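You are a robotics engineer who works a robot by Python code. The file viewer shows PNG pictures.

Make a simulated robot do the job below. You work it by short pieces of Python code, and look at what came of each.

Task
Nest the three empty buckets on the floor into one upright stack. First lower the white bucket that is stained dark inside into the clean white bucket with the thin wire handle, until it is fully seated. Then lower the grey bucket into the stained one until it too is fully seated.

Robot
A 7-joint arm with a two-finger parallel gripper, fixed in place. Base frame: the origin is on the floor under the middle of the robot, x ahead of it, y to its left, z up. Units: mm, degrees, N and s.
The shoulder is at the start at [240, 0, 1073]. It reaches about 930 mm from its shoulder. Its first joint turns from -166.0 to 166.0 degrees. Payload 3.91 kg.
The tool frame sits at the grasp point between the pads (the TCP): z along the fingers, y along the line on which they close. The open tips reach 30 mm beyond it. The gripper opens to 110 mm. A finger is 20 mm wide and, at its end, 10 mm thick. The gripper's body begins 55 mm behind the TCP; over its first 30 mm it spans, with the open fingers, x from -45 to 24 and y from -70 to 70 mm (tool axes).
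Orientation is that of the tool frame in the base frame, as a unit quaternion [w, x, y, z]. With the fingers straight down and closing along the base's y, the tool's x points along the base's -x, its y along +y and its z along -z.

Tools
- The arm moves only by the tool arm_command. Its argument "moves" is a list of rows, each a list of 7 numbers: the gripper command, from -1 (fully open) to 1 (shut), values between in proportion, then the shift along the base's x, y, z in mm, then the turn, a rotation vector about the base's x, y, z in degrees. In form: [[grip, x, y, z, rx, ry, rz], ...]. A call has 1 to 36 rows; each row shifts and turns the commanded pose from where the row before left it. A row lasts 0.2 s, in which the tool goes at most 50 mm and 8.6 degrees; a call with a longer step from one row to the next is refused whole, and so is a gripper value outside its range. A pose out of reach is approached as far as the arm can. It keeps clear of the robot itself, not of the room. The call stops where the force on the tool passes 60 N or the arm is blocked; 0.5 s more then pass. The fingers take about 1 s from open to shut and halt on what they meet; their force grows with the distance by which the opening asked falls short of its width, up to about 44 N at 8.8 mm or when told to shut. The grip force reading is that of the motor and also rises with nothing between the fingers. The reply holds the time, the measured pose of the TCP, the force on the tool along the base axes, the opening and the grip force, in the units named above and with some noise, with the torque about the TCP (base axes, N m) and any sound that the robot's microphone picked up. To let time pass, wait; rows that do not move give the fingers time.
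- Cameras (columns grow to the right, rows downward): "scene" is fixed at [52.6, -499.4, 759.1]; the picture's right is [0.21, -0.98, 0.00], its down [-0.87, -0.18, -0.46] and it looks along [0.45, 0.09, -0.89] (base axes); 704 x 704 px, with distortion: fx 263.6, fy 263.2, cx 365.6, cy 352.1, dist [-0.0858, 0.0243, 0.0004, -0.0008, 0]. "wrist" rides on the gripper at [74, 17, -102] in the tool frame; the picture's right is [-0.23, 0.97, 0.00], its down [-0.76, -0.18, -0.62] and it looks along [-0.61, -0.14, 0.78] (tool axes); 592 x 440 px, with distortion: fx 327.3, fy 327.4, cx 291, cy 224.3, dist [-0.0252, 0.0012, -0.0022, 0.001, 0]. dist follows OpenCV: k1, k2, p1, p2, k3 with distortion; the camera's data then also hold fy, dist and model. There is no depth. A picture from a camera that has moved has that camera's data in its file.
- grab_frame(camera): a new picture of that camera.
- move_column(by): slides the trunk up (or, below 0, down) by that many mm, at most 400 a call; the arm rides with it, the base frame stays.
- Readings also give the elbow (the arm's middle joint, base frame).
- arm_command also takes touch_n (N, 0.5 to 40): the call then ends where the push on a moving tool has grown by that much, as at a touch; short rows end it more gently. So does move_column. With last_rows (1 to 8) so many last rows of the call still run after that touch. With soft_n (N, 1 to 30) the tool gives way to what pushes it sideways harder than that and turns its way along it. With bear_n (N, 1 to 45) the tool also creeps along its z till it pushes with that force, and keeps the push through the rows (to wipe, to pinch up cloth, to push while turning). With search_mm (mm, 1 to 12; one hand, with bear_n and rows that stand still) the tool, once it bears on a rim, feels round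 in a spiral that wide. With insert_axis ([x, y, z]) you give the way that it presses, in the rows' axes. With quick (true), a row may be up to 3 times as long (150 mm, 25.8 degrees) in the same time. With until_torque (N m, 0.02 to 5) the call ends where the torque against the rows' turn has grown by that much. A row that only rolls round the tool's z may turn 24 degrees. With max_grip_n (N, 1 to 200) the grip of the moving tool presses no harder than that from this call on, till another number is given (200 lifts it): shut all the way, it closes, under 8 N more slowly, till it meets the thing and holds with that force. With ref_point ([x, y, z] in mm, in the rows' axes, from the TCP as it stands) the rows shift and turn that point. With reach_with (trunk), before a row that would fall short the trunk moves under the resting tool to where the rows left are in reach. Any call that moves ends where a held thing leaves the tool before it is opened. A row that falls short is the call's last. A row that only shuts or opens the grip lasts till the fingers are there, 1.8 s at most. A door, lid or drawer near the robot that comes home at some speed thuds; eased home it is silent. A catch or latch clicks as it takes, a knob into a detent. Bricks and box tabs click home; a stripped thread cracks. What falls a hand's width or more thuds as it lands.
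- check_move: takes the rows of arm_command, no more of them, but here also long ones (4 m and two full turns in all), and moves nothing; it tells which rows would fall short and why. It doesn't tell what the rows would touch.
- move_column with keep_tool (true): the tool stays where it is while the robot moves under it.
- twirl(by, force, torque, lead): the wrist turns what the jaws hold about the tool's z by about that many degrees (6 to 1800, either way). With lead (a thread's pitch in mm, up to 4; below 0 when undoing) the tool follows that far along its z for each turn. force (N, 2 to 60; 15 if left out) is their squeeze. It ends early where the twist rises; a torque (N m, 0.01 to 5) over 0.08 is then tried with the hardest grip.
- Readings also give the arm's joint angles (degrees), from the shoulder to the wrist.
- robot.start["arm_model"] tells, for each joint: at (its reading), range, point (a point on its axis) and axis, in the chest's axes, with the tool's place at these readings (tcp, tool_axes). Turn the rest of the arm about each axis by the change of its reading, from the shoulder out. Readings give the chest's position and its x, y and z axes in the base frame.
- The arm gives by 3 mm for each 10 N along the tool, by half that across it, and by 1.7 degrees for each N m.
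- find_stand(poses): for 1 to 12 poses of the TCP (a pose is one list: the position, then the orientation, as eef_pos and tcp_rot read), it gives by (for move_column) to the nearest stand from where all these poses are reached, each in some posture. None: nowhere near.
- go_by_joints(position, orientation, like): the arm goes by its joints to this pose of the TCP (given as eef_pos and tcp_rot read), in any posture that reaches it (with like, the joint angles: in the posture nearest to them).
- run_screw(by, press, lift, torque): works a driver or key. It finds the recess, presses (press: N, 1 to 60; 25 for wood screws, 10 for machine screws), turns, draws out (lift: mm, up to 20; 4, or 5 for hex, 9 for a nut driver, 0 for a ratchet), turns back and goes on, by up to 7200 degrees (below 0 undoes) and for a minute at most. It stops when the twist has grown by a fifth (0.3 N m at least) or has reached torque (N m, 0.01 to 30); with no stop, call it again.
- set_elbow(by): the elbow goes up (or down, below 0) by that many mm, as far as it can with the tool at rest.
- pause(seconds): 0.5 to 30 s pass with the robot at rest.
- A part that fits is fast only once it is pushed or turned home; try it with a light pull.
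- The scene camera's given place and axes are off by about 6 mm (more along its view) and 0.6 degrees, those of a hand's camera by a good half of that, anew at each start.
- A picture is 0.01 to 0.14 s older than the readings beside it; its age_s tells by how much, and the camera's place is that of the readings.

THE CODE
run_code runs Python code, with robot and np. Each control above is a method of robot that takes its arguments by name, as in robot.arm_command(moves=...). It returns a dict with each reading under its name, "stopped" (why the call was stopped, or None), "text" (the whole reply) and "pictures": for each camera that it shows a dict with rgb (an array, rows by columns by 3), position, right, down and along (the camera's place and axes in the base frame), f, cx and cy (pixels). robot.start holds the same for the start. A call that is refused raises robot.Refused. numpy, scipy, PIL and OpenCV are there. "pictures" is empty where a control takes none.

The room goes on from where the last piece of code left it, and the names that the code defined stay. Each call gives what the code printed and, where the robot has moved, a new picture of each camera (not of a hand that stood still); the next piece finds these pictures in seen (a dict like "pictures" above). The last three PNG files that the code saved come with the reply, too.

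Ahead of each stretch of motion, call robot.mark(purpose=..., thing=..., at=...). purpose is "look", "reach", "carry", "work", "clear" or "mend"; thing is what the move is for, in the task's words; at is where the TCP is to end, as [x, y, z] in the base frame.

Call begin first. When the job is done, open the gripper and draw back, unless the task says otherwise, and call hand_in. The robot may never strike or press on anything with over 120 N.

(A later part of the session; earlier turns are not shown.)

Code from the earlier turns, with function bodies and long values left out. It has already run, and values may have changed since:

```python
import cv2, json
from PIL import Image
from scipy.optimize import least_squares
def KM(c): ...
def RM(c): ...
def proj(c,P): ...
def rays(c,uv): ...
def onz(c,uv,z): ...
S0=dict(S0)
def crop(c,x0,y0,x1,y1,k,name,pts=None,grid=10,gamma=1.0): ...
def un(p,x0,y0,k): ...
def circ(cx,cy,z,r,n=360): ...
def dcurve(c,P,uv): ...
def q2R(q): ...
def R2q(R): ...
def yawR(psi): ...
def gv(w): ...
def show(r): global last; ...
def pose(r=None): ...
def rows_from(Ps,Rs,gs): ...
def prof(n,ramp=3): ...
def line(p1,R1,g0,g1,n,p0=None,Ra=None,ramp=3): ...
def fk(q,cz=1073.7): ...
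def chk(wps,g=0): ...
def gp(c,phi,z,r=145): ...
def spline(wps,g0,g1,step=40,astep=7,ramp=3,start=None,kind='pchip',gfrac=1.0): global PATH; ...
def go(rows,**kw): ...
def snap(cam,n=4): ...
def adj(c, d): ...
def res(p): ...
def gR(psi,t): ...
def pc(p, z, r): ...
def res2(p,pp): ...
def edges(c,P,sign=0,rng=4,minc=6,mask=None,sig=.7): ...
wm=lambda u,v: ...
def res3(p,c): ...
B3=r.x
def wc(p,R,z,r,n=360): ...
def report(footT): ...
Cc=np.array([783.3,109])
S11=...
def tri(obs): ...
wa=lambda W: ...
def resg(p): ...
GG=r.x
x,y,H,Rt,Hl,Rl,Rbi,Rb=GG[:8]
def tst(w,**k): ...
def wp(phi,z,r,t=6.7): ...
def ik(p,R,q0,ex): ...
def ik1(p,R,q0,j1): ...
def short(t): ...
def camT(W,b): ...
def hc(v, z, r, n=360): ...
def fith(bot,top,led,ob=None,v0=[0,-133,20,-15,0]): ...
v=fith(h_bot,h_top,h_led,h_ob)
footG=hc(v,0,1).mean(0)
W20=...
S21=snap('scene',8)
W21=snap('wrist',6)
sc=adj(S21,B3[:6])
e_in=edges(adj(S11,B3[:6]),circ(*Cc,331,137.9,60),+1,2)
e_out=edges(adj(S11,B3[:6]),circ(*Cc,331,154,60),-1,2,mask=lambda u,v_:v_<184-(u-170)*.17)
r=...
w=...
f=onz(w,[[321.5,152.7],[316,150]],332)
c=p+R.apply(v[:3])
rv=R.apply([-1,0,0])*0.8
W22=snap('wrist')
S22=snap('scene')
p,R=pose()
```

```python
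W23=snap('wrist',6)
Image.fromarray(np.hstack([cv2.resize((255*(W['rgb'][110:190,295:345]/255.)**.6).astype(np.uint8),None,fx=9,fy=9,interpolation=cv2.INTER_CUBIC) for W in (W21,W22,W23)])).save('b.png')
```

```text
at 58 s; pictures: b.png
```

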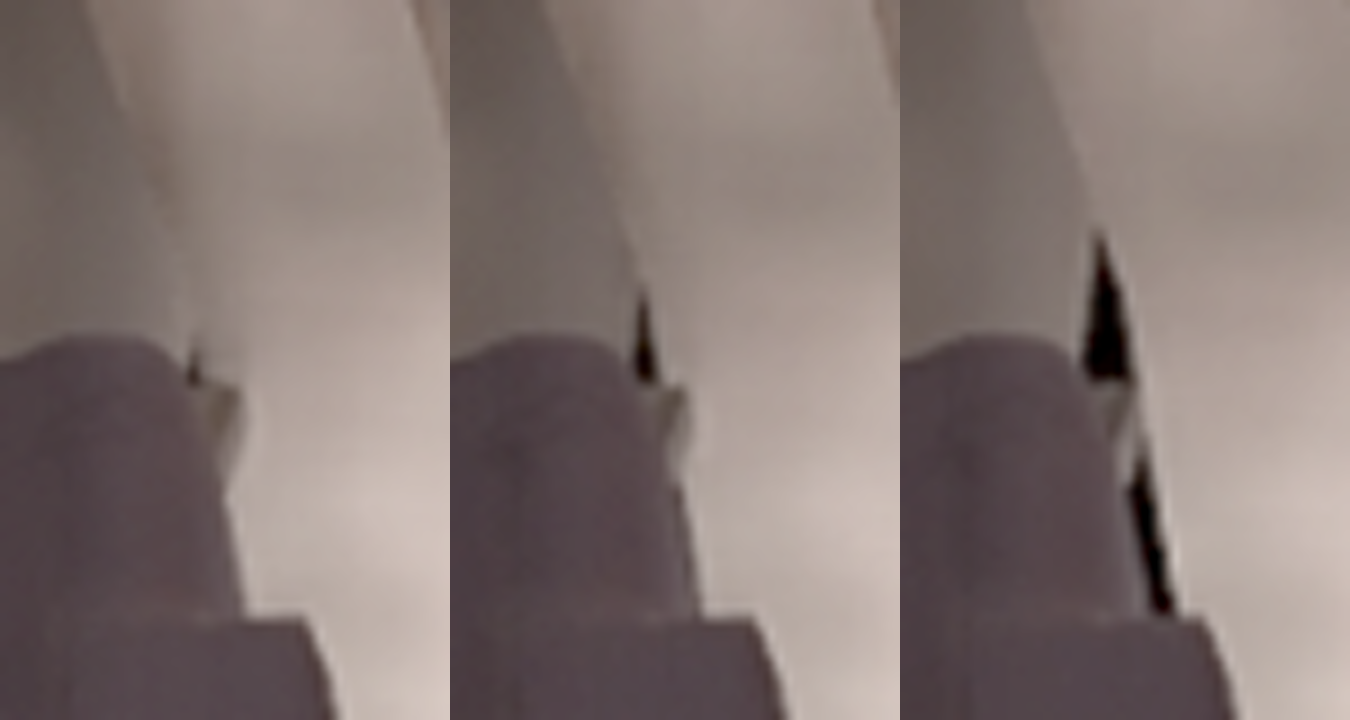

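```python
p,R=pose()
robot.mark(purpose='work',thing='grey bucket',at=[float(x) for x in p+[-1.3,0,0]])
go([[1,-1.4,0,1.4,0,0,0]]+[[1,0,0,0,0,0,0]]*2)
W24=snap('wrist',6)
Image.fromarray(np.hstack([cv2.resize((255*(W['rgb'][110:190,295:345]/255.)**.6).astype(np.uint8),None,fx=9,fy=9,interpolation=cv2.INTER_CUBIC) for W in (W22,W23,W24)])).save('b.png')
```

```text
t: 59.1
eef_pos: [651.6, 82.2, 381.4]
tcp_rot: [-0.099, 0.759, -0.638, 0.082]
ft_force: [1.5, -0.3, 2.1]
mean force: [1.67, 0.33, 1.65]
torque: [0.01, -0.04, 0.0]
grip_width: 7.6
finger_force: 44.6
joint angles: [13.3, -4.6, -23.0, 91.6, -1.6, -72.6, -90.3]
elbow: [248.1, 13.0, 628.0]
joints allow a turn about the tool's z of: [260.0, -80.0]
trunk travel left (down, up): [-506.0, 176.0]
chest position: [139.4, -0.5, 991.6]
chest axes: [[1.0, 0.0, 0.0001], [0.0, 1.0, 0.0], [-0.0001, 0.0, 1.0]]
at 59 s; pictures: scene, wrist, b.png
```

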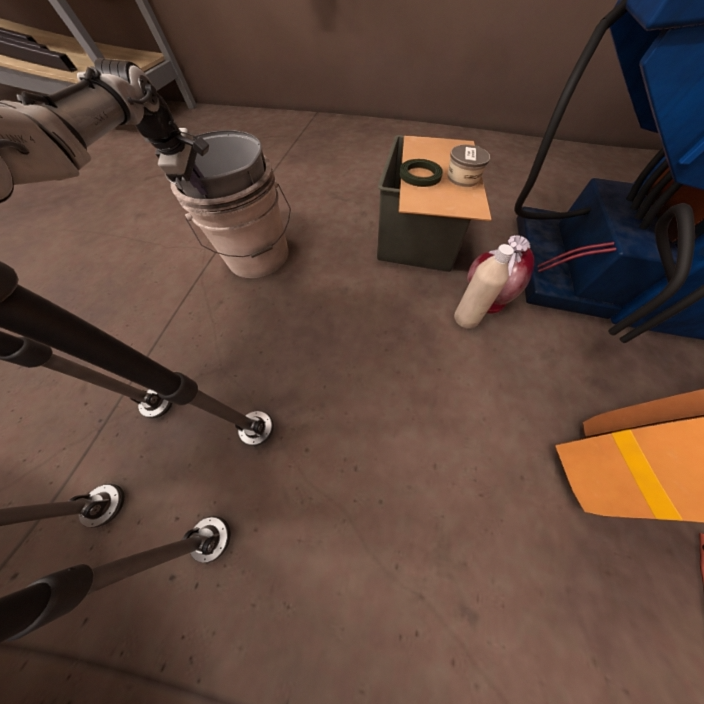

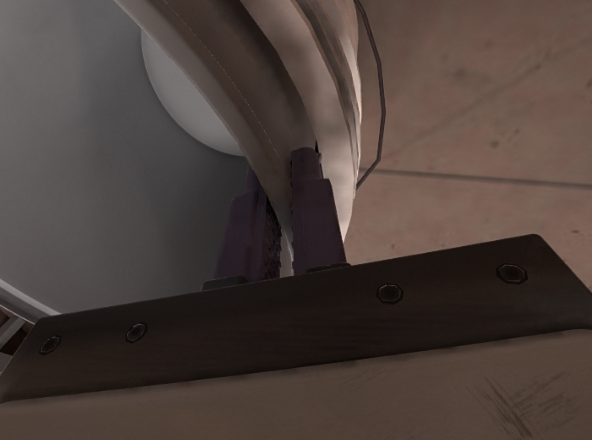

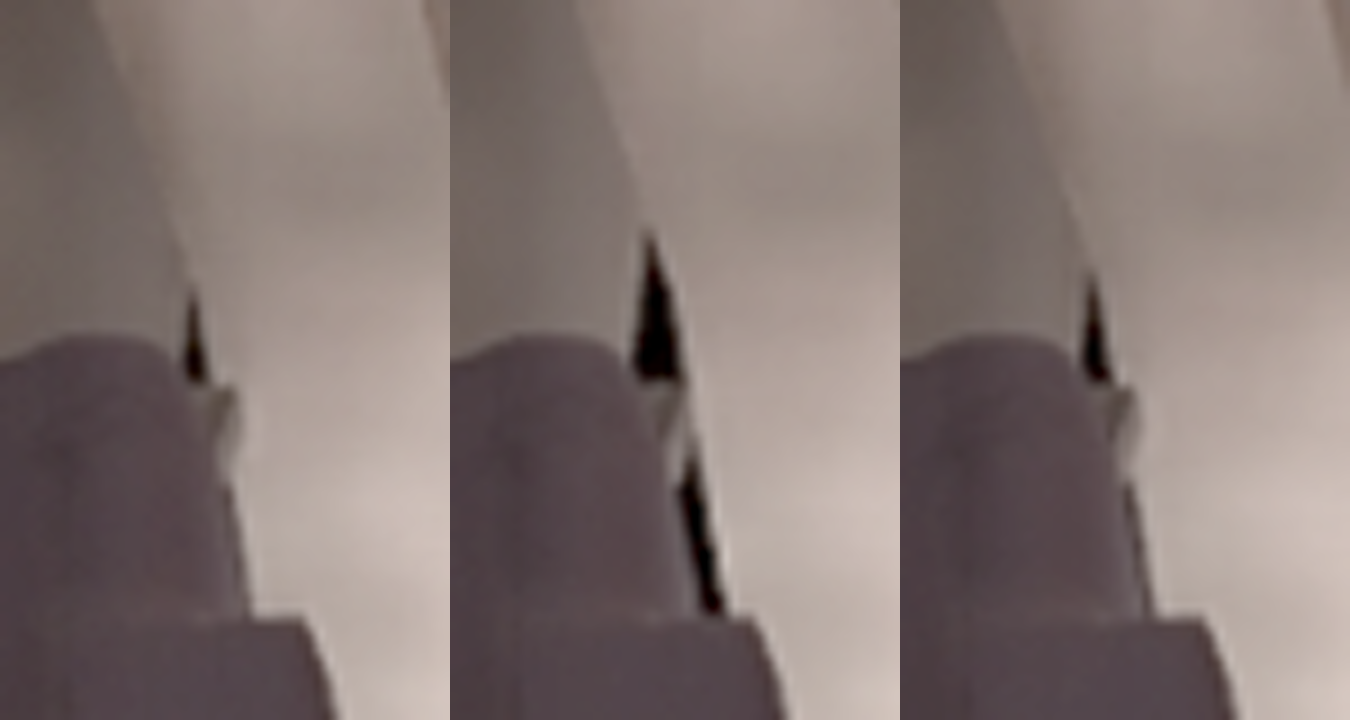

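```python
p,R=pose()
robot.mark(purpose='clear',thing='grey bucket',at=[575.,160.,520.])
go([[gv(38),0,0,0,0,0,0]])
W25=snap('wrist'); S25=snap('scene')
crop(S25,160,120,290,215,10,'b.png',gamma=.7)
crop(W25,130,0,420,290,4,'a.png',gamma=.7)
```

```text
t: 60.5
eef_pos: [651.2, 82.3, 381.5]
tcp_rot: [-0.1, 0.759, -0.638, 0.083]
ft_force: [0.1, 0.1, 0.0]
mean force: [-0.39, 0.11, -0.46]
torque: [0.0, -0.02, -0.03]
grip_width: 37.8
finger_force: 0.1
joint angles: [13.3, -4.8, -22.9, 91.8, -1.7, -72.4, -90.4]
elbow: [248.3, 12.2, 632.3]
joints allow a turn about the tool's z of: [260.0, -80.0]
trunk travel left (down, up): [-506.0, 176.0]
chest position: [139.5, -0.5, 991.6]
chest axes: [[1.0, 0.0, 0.0], [0.0, 1.0, 0.0], [0.0, 0.0, 1.0]]
at 60 s; pictures: scene, wrist, b.png, a.png
```

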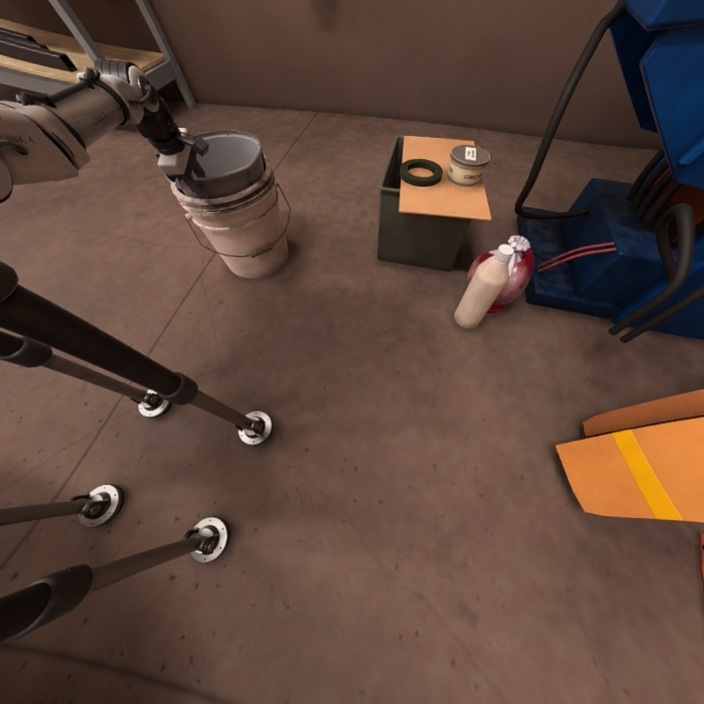

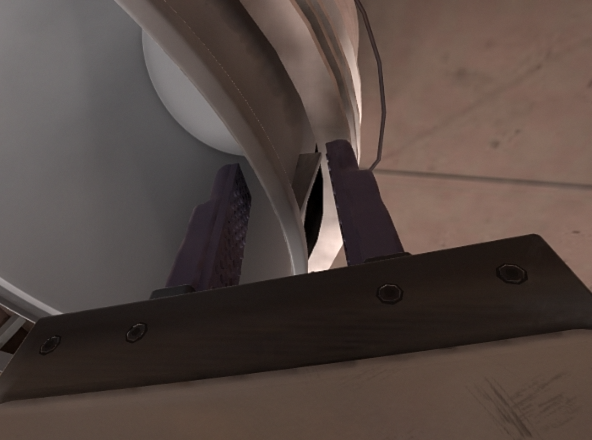

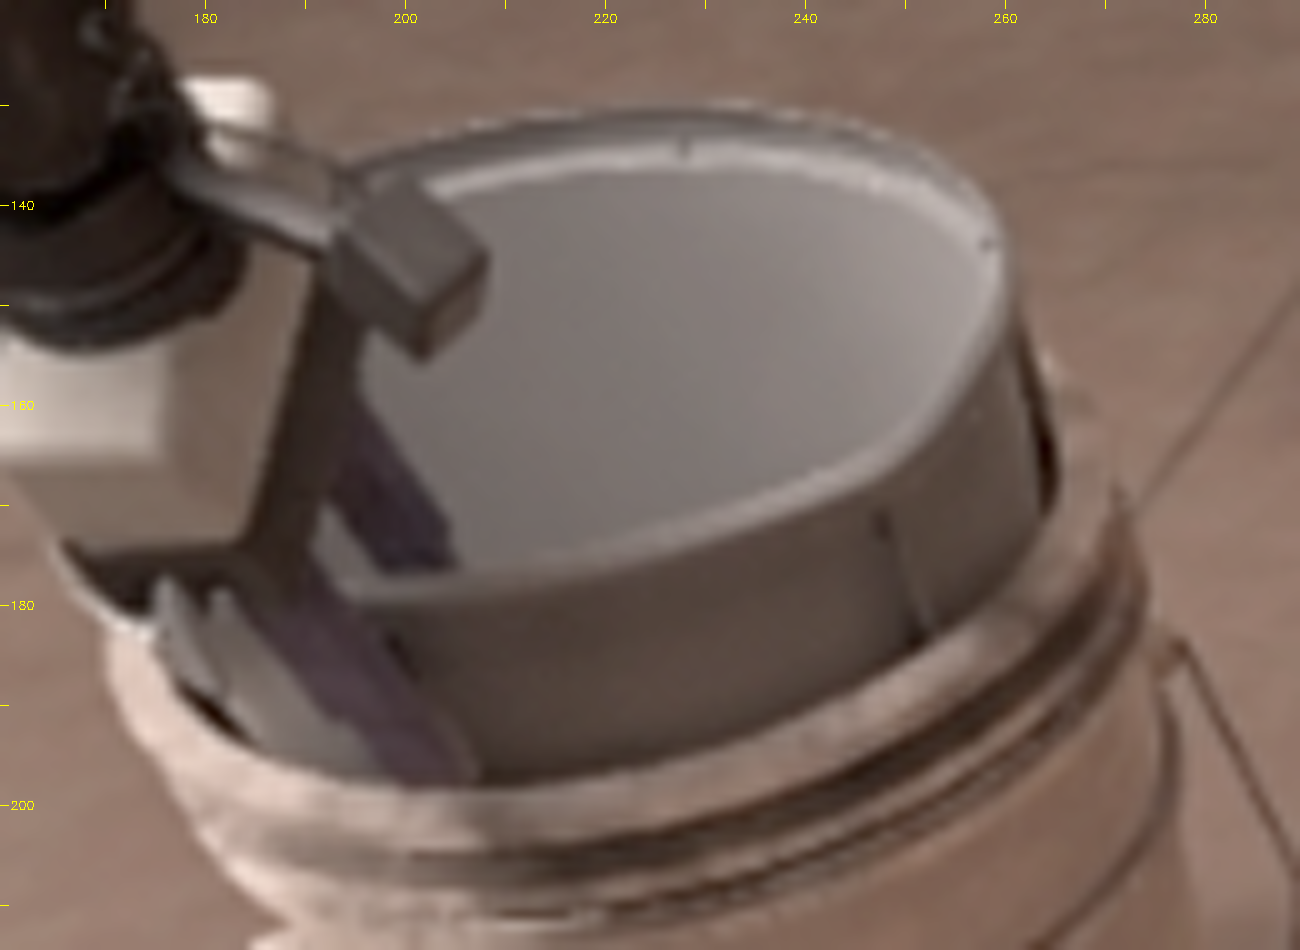

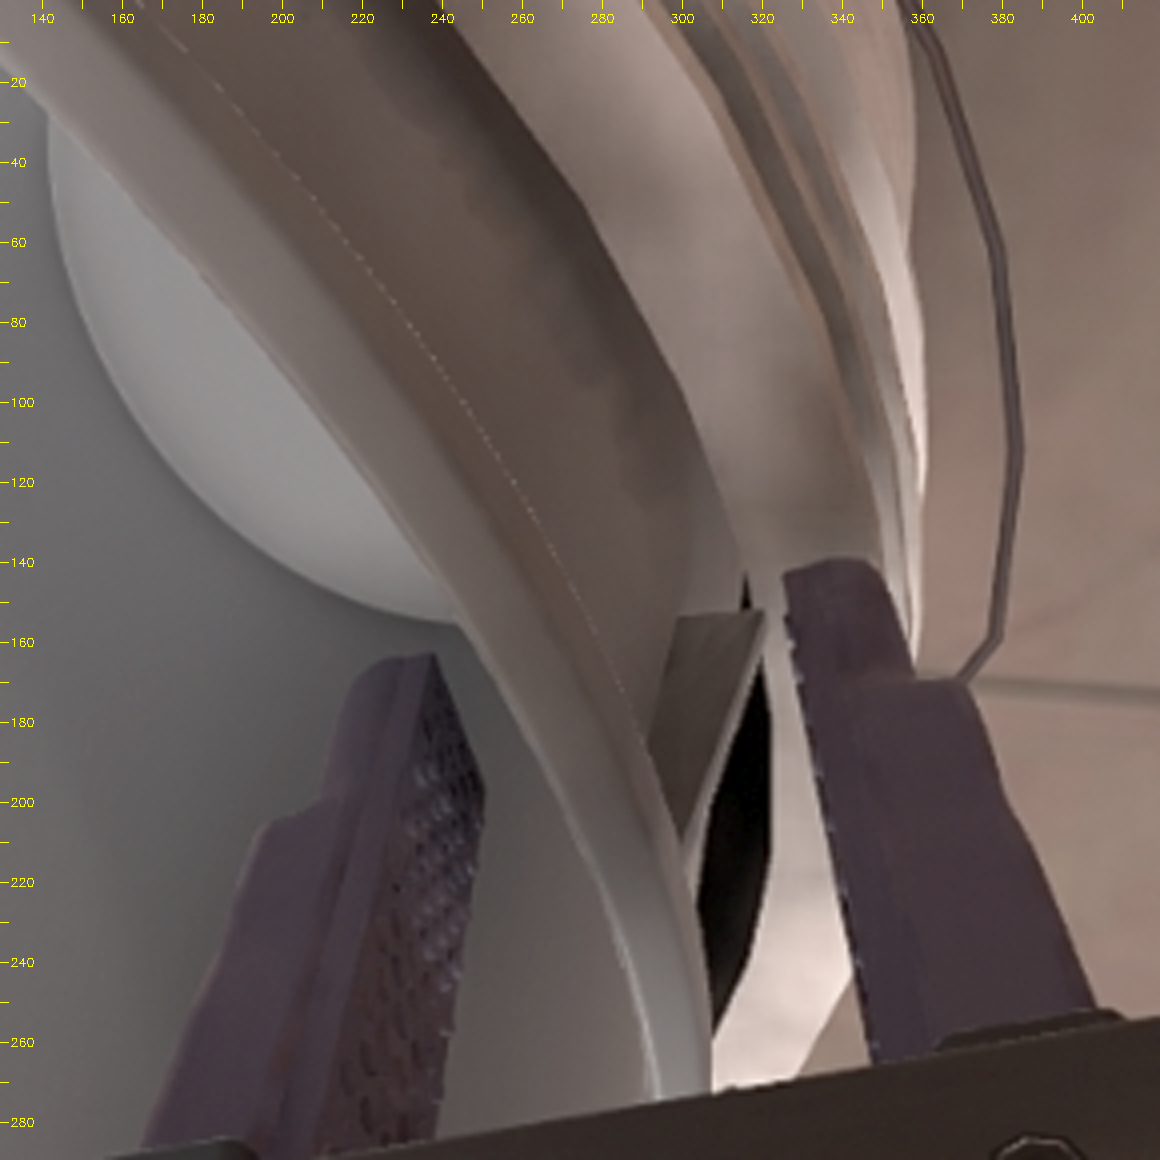

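```python
p,R=pose(); pe=p+R.apply([0,0,-185])
robot.mark(purpose='clear',thing='grey bucket',at=[float(x) for x in pe])
rows=line(pe,R,gv(38),gv(38),9,ramp=3)
for i,r_ in enumerate(rows):
    if i>=3: r_[0]=gv(38+72*(i-2)/6)
if go(rows):
    W26=snap('wrist'); S26=snap('scene',8); sc=adj(S26,B3[:6]); w=adj(W26,GG[8:14])
    crop(S26,150,110,310,290,7,'b.png',[proj(sc,c) for c in (circ(784,110,390,Rt,40),circ(784,110,332,153,40),circ(784,110,0,125,40))],gamma=.8)
    crop(W26,0,0,592,440,2,'a.png',[proj(w,c) for c in (circ(*Cc,390,Rt,90),circ(*Cc,130,Rbi,90),circ(*Cc,332,154,90))],gamma=.7,grid=20)
    d=np.abs(S26['rgb'].astype(float)-S0['rgb']).mean(2)
    Image.fromarray(np.clip(d*5,0,255).astype(np.uint8)).save('c.png')
```

```text
t: 62.7
eef_pos: [602.8, 76.4, 558.1]
tcp_rot: [-0.094, 0.76, -0.638, 0.078]
ft_force: [-0.6, 0.9, -0.4]
torque: [0.01, 0.01, -0.02]
grip_width: 110.0
finger_force: 0.0
joint angles: [11.7, -8.9, -21.6, 124.3, -3.2, -102.1, -91.7]
elbow: [218.7, 15.3, 631.7]
joints allow a turn about the tool's z of: [320.0, -80.0]
trunk travel left (down, up): [-506.0, 176.0]
chest position: [139.5, -0.5, 991.5]
chest axes: [[1.0, 0.0, 0.0], [0.0, 1.0, 0.0], [0.0, 0.0, 1.0]]
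at 63 s; pictures: scene, wrist, b.png, a.png, c.png
```

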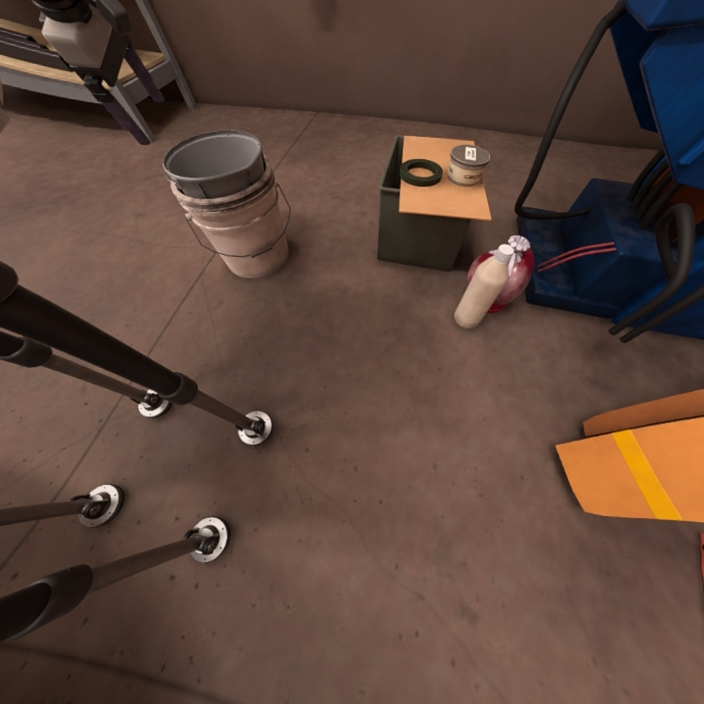

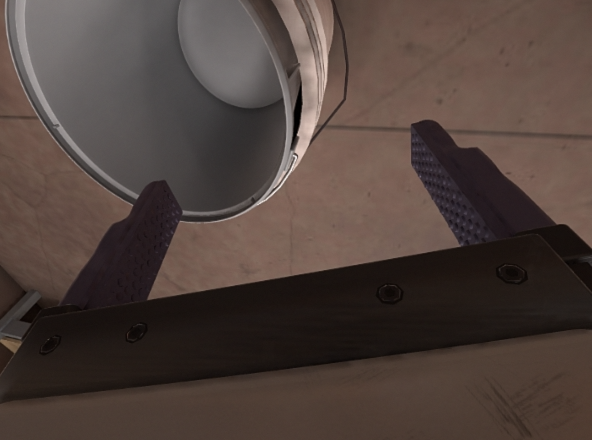

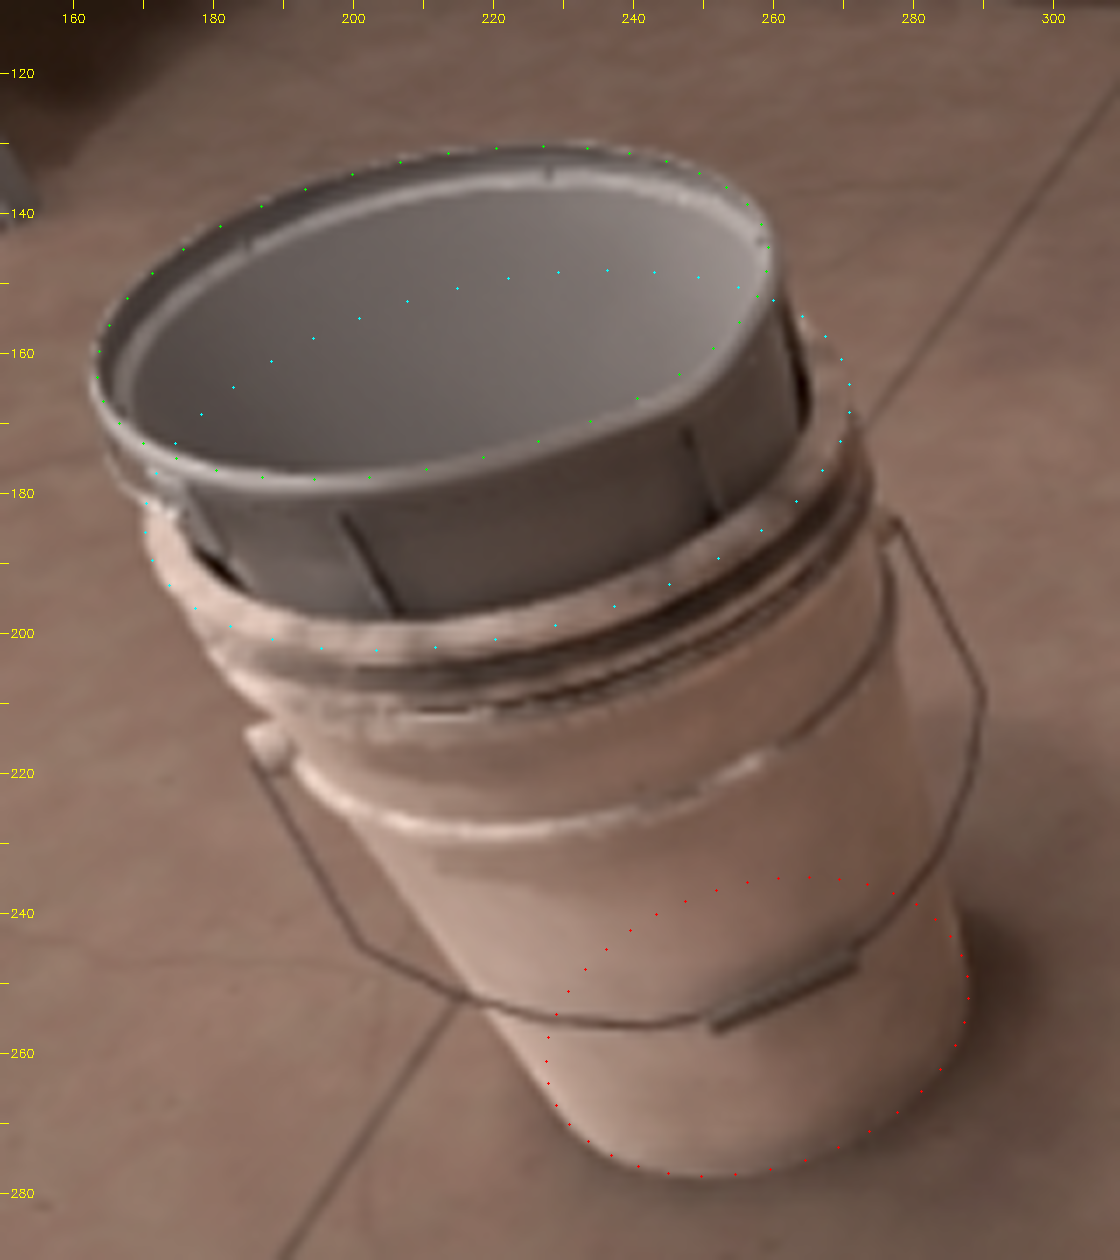

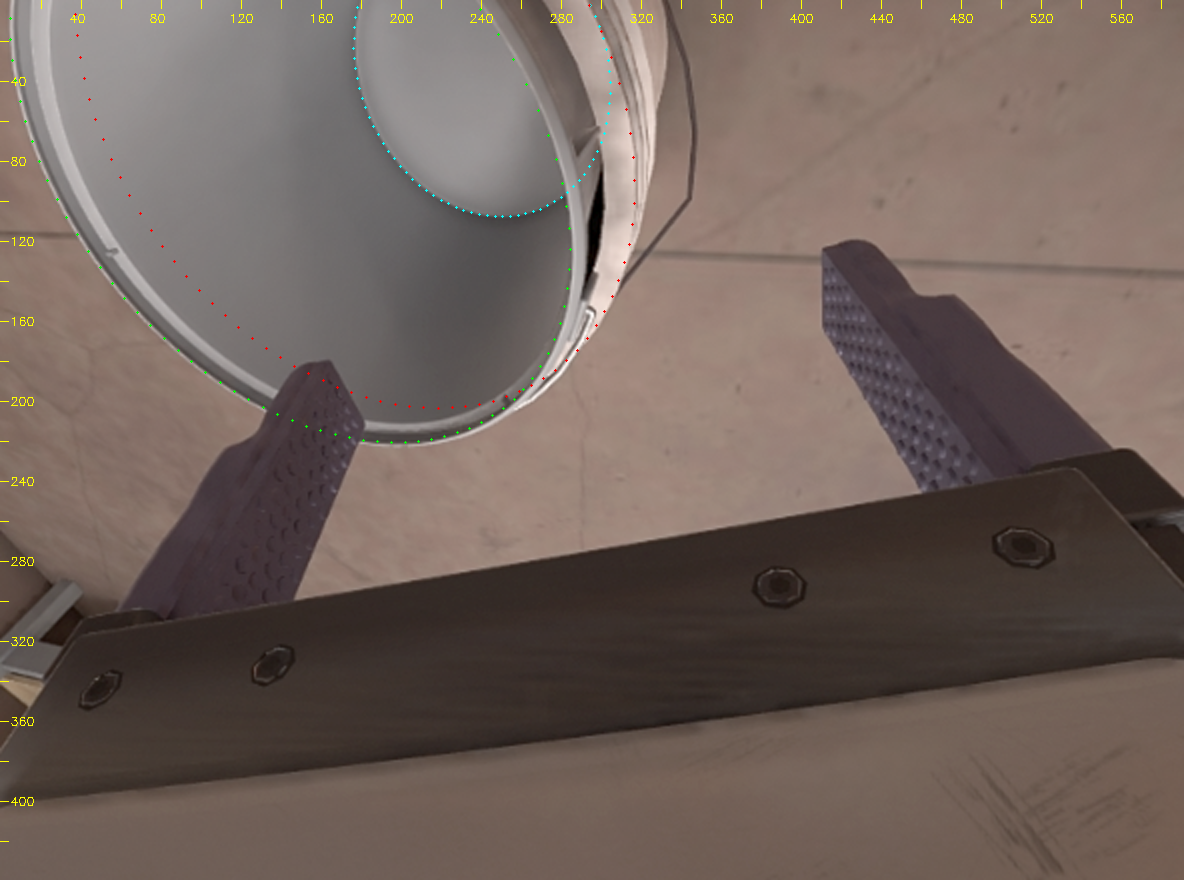

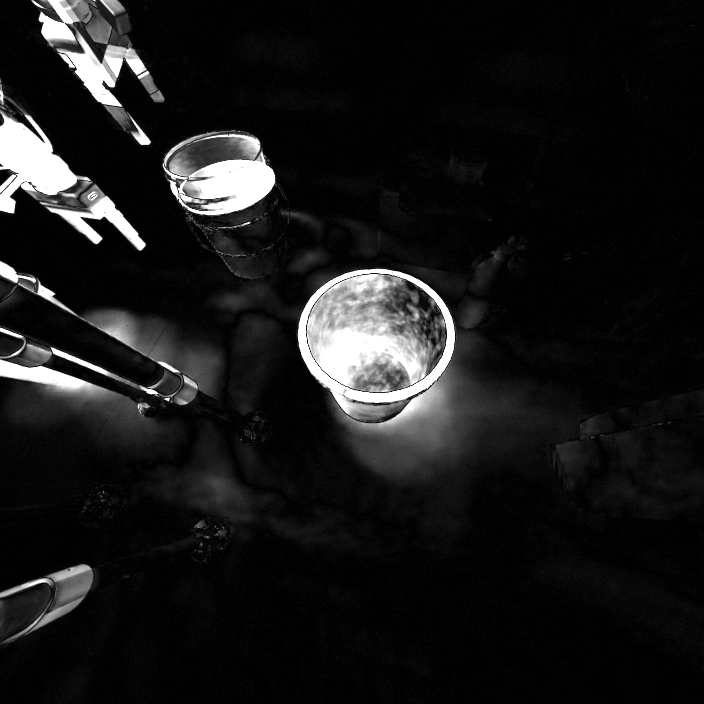

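Request:
hand_in()

```text
Handed in.
```

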